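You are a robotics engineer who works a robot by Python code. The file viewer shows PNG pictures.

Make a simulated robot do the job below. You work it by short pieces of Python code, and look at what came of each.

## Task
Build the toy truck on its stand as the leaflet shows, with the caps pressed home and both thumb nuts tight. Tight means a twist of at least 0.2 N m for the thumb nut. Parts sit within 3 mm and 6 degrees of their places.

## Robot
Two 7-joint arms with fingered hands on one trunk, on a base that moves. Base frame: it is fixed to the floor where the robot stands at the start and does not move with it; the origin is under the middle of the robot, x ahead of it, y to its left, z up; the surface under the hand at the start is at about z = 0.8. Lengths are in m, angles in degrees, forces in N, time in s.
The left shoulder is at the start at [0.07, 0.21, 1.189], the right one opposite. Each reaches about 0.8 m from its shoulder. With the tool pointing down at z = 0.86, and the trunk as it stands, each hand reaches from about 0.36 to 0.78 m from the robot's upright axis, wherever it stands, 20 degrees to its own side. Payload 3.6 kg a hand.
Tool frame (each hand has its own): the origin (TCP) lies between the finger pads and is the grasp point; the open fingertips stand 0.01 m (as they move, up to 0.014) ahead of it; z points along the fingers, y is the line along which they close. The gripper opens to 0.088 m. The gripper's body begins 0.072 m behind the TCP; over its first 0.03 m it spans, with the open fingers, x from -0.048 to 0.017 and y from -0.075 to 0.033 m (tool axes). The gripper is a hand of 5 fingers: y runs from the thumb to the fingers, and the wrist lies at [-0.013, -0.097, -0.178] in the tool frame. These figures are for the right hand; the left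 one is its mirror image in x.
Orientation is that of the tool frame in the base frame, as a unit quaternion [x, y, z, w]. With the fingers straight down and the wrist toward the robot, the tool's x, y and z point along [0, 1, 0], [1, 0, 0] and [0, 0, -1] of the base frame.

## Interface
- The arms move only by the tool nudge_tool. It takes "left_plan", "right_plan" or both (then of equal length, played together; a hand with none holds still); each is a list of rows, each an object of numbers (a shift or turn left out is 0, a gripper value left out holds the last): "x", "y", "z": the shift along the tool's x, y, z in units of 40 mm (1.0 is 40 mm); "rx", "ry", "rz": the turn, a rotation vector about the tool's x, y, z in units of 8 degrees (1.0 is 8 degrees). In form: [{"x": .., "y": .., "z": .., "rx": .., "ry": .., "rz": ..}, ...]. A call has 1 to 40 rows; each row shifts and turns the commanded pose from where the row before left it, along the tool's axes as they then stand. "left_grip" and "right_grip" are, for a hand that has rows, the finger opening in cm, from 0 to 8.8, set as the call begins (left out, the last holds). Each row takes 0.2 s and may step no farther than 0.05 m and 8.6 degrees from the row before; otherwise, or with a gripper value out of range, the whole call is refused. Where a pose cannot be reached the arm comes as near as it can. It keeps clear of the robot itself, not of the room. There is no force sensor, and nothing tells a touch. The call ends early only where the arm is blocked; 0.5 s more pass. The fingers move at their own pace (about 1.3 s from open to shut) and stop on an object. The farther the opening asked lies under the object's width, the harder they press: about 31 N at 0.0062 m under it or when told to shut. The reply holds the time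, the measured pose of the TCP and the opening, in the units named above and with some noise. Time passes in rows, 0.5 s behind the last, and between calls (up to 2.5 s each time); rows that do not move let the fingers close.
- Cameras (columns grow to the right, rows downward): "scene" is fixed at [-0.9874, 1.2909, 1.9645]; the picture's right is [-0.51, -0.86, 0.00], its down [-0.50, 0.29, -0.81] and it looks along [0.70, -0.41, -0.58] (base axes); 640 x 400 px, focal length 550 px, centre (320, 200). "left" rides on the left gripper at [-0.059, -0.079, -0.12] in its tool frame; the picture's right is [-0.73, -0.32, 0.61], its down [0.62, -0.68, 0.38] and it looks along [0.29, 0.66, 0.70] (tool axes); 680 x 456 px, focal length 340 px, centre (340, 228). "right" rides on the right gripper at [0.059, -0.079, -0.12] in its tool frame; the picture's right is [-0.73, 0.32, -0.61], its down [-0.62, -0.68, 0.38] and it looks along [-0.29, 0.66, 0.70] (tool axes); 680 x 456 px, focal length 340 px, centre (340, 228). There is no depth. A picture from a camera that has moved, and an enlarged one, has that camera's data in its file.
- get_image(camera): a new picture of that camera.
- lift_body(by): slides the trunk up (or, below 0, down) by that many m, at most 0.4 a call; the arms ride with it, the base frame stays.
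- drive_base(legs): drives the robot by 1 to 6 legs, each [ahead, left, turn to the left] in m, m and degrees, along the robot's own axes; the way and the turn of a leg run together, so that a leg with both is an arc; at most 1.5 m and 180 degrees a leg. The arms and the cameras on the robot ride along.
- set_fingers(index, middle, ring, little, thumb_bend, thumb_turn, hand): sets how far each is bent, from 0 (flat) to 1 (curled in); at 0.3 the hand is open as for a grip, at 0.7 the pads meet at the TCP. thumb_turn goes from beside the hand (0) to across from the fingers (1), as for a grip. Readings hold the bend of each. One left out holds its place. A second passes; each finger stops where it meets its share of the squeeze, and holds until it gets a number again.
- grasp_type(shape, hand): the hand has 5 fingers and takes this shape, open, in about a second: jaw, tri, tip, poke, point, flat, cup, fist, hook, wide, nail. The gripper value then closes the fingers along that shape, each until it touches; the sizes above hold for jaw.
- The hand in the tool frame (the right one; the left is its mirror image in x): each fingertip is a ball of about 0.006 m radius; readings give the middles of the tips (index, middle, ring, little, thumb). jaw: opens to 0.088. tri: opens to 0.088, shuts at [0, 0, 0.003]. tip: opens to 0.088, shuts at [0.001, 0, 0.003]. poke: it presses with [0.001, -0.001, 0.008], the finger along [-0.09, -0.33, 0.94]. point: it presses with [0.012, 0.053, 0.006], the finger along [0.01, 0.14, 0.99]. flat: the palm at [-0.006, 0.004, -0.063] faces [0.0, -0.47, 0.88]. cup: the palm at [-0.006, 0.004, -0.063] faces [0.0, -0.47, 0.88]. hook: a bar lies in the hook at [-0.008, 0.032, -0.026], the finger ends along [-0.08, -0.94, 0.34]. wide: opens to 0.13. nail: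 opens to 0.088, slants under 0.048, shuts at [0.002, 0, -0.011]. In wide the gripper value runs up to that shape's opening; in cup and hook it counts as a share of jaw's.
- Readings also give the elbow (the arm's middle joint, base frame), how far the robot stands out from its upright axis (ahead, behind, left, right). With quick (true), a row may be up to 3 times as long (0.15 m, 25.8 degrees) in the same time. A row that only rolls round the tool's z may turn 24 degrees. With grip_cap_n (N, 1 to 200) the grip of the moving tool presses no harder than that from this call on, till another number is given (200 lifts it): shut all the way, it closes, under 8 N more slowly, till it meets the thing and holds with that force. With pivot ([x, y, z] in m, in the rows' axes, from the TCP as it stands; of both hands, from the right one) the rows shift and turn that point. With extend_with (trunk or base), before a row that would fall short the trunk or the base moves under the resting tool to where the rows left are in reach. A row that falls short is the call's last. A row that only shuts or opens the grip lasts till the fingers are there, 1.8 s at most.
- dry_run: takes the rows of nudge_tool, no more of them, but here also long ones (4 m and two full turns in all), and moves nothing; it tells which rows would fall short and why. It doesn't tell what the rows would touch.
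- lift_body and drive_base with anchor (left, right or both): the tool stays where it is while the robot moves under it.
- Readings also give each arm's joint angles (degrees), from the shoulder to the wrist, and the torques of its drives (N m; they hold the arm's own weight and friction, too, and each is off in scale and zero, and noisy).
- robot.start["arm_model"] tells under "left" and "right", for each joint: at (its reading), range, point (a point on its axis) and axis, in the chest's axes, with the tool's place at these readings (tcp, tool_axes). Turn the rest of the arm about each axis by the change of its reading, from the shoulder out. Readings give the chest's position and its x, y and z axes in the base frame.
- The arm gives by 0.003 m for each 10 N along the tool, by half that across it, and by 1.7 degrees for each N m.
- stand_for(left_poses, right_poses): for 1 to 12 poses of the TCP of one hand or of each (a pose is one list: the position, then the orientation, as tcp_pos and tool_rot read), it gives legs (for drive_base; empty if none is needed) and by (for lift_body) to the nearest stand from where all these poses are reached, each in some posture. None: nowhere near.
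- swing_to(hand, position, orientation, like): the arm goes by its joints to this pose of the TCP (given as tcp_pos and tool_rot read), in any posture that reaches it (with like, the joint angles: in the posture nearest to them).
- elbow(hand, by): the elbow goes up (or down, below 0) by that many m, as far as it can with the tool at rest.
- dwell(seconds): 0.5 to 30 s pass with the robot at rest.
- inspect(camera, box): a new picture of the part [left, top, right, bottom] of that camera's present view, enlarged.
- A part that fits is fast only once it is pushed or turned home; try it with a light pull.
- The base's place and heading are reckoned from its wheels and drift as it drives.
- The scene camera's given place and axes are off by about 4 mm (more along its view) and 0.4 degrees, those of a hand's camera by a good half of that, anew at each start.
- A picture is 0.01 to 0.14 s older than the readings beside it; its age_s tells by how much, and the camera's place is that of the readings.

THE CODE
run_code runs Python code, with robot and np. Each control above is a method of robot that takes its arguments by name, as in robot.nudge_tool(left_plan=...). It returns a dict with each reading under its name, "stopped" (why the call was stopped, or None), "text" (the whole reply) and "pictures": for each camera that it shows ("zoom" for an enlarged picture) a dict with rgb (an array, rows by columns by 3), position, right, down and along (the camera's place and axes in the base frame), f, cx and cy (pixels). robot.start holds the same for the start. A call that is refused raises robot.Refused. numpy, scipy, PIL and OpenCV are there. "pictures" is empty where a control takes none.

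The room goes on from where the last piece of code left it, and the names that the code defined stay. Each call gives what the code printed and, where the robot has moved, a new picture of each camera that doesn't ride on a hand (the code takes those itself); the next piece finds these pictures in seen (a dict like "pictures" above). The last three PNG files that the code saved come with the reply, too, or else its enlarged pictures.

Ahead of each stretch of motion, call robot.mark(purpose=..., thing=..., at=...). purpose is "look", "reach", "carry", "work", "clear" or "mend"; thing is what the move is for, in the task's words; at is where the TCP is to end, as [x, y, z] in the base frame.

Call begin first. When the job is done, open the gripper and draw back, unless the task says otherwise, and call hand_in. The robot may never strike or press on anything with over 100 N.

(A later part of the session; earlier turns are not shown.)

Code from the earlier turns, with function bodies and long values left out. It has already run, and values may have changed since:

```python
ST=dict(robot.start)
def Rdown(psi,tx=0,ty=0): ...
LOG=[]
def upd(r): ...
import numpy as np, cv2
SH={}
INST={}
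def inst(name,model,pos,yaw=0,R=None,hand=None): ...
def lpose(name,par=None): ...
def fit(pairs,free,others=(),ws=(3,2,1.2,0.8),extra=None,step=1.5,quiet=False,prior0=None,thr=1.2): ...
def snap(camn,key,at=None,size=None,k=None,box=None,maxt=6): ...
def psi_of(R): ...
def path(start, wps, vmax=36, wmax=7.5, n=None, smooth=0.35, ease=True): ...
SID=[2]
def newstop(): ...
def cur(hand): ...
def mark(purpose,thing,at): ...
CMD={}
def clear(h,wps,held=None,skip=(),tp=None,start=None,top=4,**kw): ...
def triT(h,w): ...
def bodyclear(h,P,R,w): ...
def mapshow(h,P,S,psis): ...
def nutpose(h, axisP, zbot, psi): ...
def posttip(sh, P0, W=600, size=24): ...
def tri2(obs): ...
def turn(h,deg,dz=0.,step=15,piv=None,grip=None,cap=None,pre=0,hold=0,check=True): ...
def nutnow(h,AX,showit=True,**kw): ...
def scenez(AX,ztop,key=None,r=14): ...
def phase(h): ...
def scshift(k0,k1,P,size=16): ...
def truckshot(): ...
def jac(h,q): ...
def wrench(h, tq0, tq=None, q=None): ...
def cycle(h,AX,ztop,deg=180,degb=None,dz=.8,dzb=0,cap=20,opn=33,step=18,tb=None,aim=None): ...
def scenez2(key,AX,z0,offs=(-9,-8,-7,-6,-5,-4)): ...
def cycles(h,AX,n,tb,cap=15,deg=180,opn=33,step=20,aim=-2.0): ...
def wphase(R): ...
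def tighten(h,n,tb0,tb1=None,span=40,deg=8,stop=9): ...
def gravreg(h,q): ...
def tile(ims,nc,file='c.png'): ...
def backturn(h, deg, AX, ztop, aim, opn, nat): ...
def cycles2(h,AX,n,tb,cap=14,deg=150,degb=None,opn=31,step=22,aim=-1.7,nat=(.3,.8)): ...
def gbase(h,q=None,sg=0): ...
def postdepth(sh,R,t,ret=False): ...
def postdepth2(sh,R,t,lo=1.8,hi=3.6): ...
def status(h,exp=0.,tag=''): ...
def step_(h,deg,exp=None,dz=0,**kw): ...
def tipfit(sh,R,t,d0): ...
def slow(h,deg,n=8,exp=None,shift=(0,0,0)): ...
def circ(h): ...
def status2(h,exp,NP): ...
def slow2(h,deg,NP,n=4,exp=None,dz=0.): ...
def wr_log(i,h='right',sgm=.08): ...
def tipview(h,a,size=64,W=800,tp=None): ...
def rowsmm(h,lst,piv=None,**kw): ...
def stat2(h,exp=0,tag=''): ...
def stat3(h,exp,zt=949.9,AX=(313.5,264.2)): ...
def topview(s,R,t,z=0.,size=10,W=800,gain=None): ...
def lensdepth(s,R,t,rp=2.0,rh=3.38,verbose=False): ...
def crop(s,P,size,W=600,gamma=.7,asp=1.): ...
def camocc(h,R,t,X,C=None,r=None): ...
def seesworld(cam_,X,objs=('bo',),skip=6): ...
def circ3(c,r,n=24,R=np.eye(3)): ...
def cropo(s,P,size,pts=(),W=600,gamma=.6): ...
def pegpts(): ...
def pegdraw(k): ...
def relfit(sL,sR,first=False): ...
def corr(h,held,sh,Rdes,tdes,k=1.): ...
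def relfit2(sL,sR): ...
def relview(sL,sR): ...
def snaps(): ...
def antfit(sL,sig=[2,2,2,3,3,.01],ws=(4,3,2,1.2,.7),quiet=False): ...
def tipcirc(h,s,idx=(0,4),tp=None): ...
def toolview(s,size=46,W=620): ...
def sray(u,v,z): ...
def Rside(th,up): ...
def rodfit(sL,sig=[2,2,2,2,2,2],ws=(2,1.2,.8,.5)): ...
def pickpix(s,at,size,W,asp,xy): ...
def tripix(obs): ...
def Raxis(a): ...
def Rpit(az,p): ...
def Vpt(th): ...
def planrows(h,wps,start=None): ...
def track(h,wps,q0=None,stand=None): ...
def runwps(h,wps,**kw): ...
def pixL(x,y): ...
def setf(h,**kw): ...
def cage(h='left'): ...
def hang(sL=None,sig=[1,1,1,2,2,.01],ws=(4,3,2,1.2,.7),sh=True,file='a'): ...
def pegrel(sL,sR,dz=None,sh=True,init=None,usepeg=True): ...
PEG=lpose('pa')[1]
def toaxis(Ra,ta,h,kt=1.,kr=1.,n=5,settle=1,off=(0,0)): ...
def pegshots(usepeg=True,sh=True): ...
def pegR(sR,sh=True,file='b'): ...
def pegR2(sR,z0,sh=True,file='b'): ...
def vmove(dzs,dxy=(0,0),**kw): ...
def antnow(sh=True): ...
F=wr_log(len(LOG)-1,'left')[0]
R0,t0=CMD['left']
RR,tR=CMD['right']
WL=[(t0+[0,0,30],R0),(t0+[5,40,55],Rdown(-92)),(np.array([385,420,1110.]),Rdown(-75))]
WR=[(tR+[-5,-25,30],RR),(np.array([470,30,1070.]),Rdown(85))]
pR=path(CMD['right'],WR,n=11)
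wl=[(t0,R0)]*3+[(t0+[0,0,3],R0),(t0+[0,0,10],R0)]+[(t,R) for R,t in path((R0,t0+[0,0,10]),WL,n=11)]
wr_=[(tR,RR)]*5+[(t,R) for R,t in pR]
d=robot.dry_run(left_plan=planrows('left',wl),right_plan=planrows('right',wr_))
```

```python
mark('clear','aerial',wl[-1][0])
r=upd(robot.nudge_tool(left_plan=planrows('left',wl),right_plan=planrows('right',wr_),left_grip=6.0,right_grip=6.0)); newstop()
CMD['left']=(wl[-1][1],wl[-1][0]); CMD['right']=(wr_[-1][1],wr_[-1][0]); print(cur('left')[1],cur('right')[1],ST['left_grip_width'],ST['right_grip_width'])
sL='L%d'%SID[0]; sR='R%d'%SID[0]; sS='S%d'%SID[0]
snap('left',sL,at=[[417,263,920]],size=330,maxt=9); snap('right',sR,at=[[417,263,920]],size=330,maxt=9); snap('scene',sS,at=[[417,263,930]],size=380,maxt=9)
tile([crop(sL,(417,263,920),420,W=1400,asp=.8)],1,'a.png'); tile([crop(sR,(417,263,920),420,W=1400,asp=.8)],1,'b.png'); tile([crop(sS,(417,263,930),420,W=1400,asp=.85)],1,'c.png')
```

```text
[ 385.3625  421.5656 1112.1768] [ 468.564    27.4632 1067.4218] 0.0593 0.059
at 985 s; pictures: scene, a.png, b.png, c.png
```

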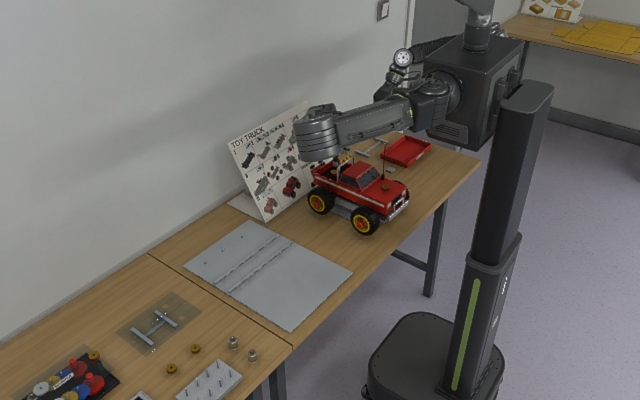

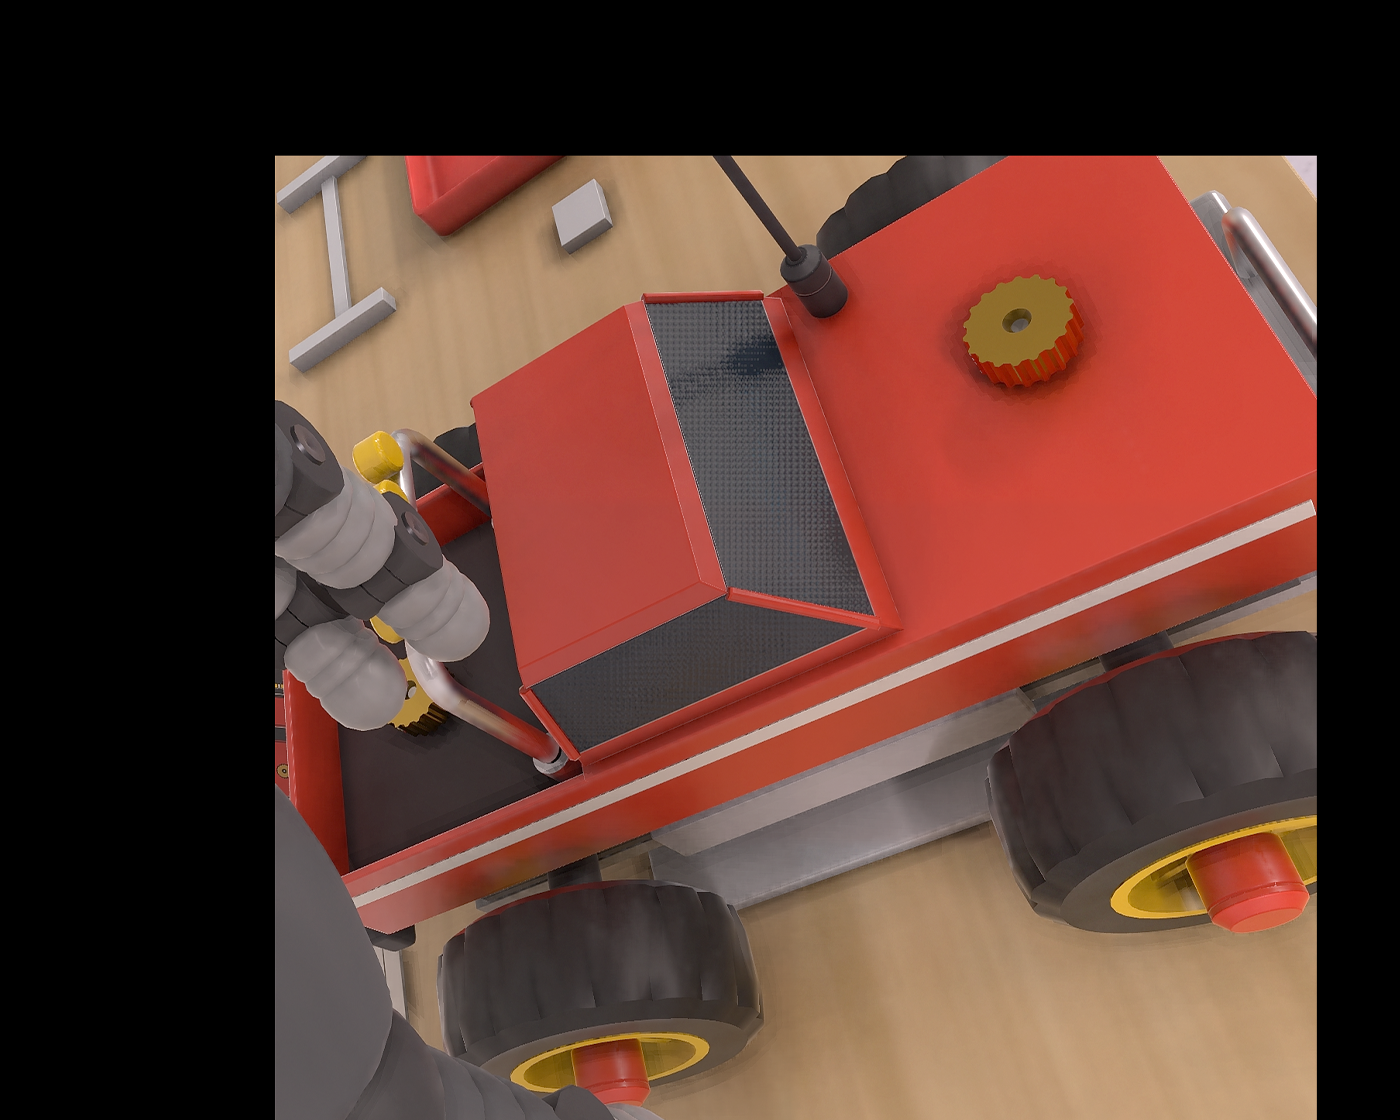

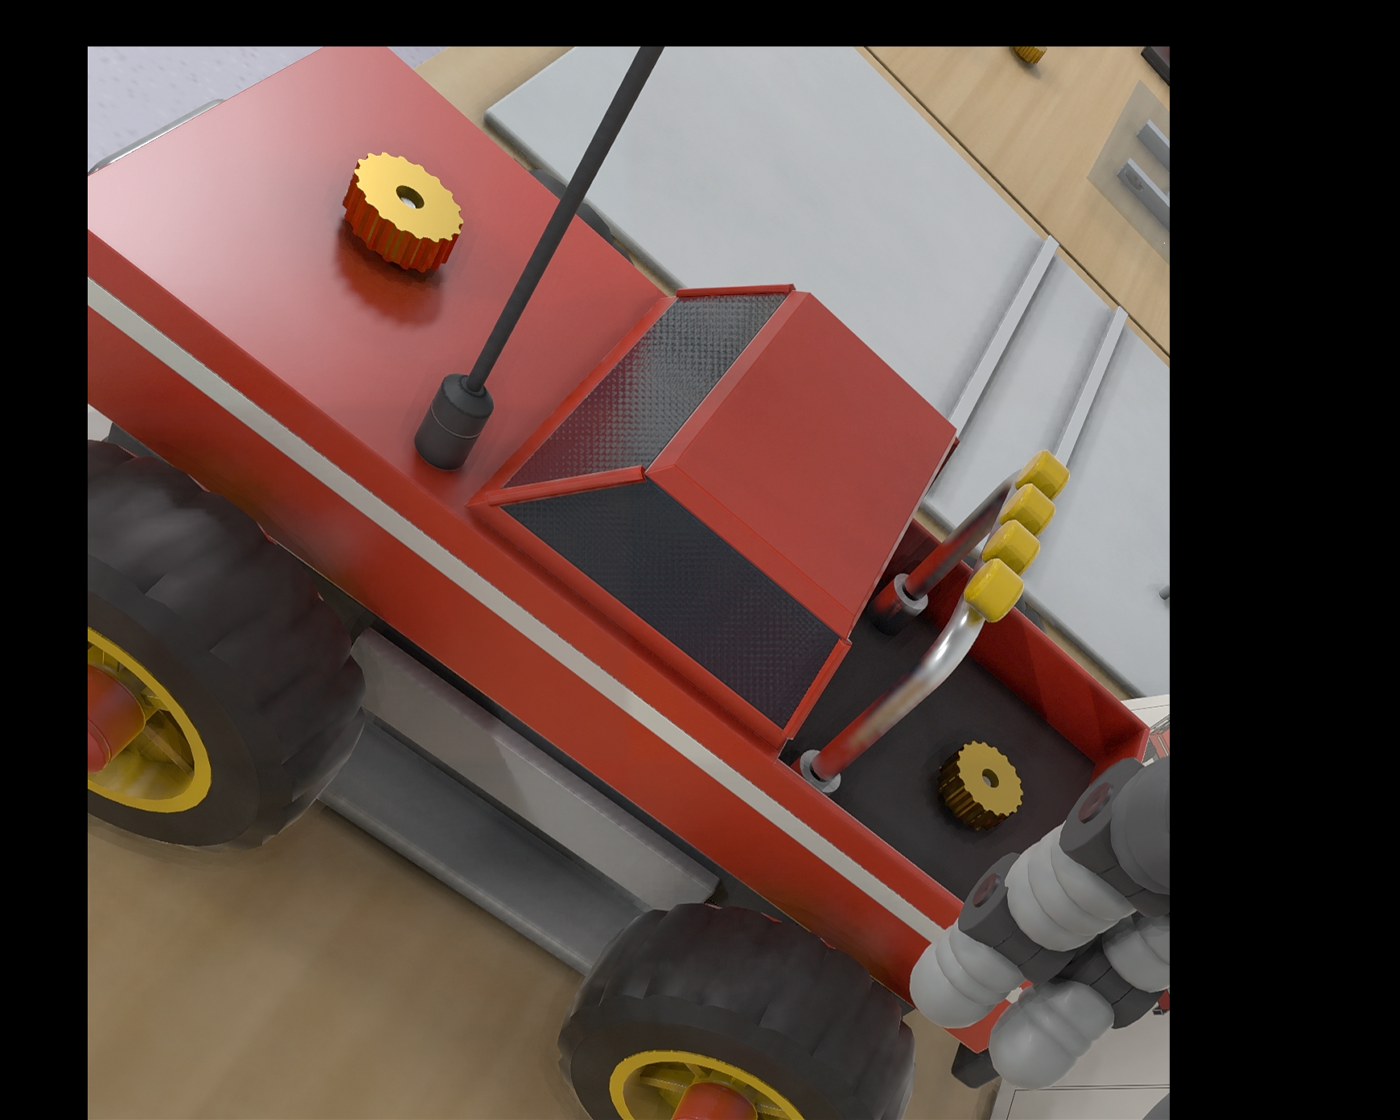

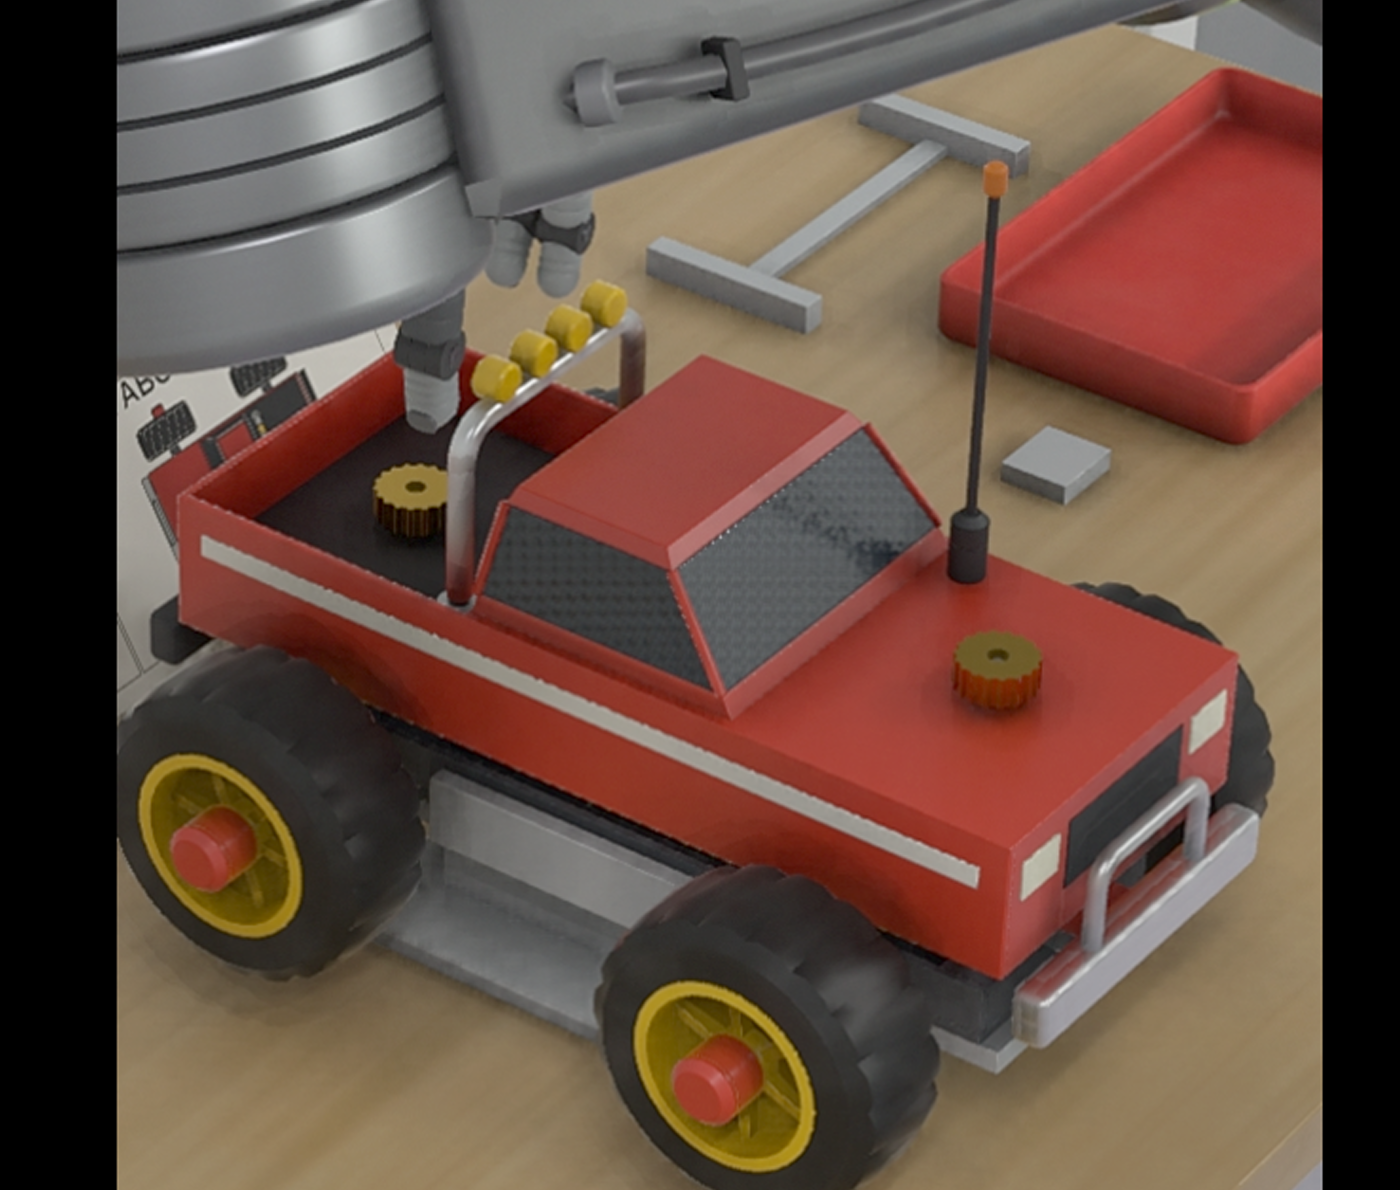

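```python
im=SH['L360']['img']; k=im.shape[1]/1360
c=im[0:int(400*k),int(440*k):int(780*k)]; c=cv2.resize(cv2.rotate(c,cv2.ROTATE_90_CLOCKWISE),None,fx=3/k,fy=3/k,interpolation=cv2.INTER_CUBIC)
im2=SH['R359x']['img']; k2=im2.shape[1]/1360
c2=cv2.resize(im2[int(650*k2):,int(580*k2):int(1150*k2)],None,fx=2.1/k2,fy=2.1/k2,interpolation=cv2.INTER_CUBIC)
tile([c,c2],1,'a.png')
kL='err_%d_left'%SID[0]; kR='err_%d_right'%SID[0]
for s_,k_ in ((sL,kL),(sR,kR)): fit([('bdR',s_)],{k_:[.3,.3,.3,2,2,2]},ws=(4,3,2,1.2,.7),step=1,others=['aL','rT'],quiet=True)
for nm in ('aL','rT','kFL','kRL','kFR','kRR','wFL','wRL','wFR','wRR'):
    R0_,t0_=lpose(nm); inst('chk',INST[nm]['model'],t0_,R=R0_)
    ss=[sL,sR] if nm in('aL','rT') else [sL] if nm.endswith('L') else [sR]
    try:
        fit([('chk',s_) for s_ in ss],{'pose_chk':[2,2,2,1,1,1]},ws=(3,2,1.2,.7),step=.8,others=['bdR']+([] if nm[0]!='k' else ['w'+nm[1:]]),quiet=True); R1_,t1_=lpose('chk')
        print(nm,'shift',(t1_-t0_).round(1),'turn',round(np.degrees(np.arccos(np.clip(R1_[:,2]@R0_[:,2],-1,1))),1))
    except Exception as e: print(nm,'ERR',e)
tile([cv2.resize(SH[sR+'_']['img'],(1020,684)),cv2.resize(SH[sL+'_']['img'],(1020,684))],1,'b.png')
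```

```text
aL shift [-0.7 -0.8  0.8] turn 0.3
rT shift [-0.5  0.4 -0. ] turn 0.2
kFL shift [-0.2 -0.1 -1.2] turn 1.6
kRL shift [ 0.2 -0.5  0.2] turn 0.6
kFR shift [-1.7  1.3  1.1] turn 0.1
kRR shift [-1.  -0.  -0.3] turn 0.0
wFL shift [-1.4  0.9  1.8] turn 0.2
wRL shift [-1.5  0.1  1.6] turn 0.2
wFR shift [-1.1  1.1 -0.7] turn 0.3
wRR shift [-1.  -1.8  0.4] turn 0.2
at 985 s; pictures: a.png, b.png
```

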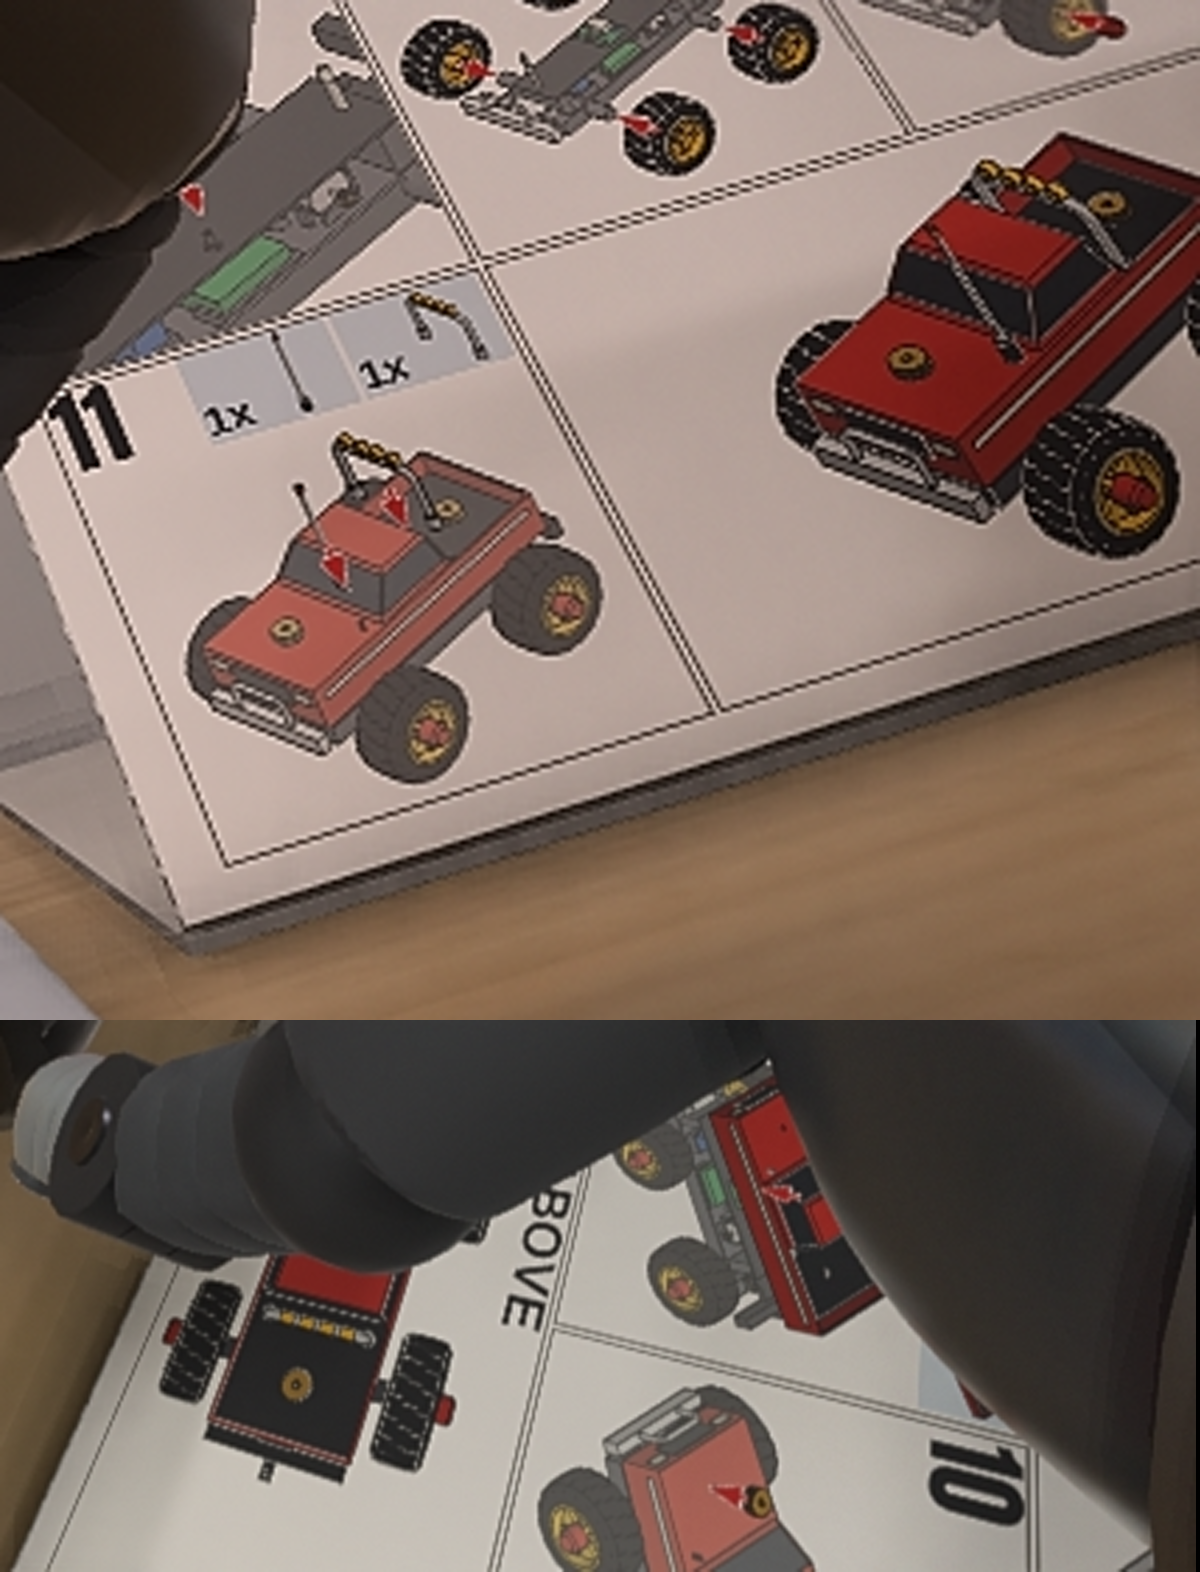

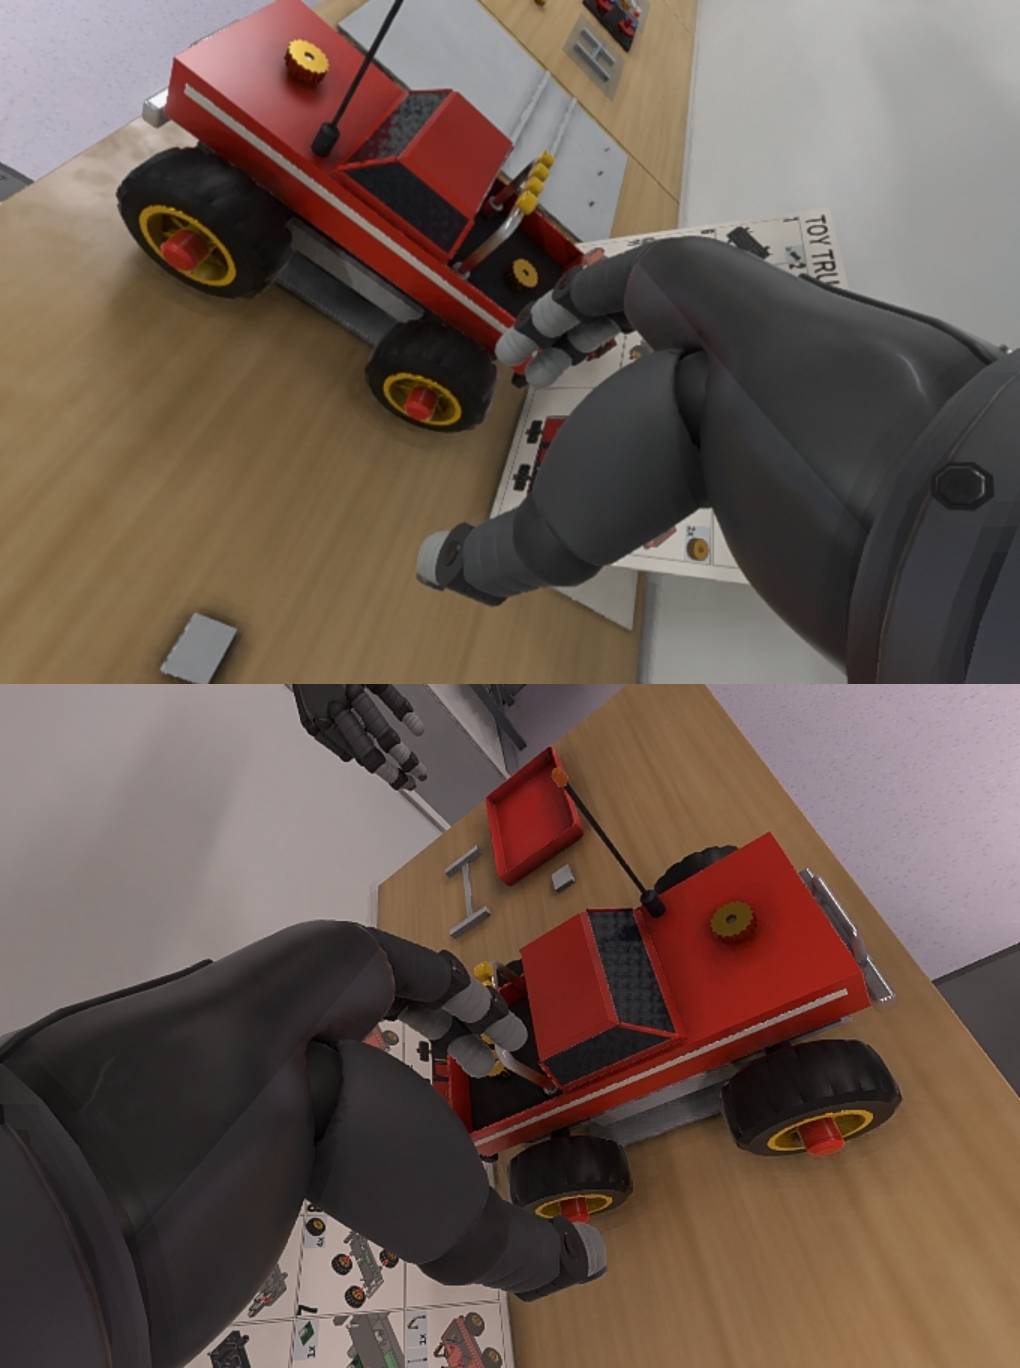

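Request:
hand_in()

```text
Handed in.
```

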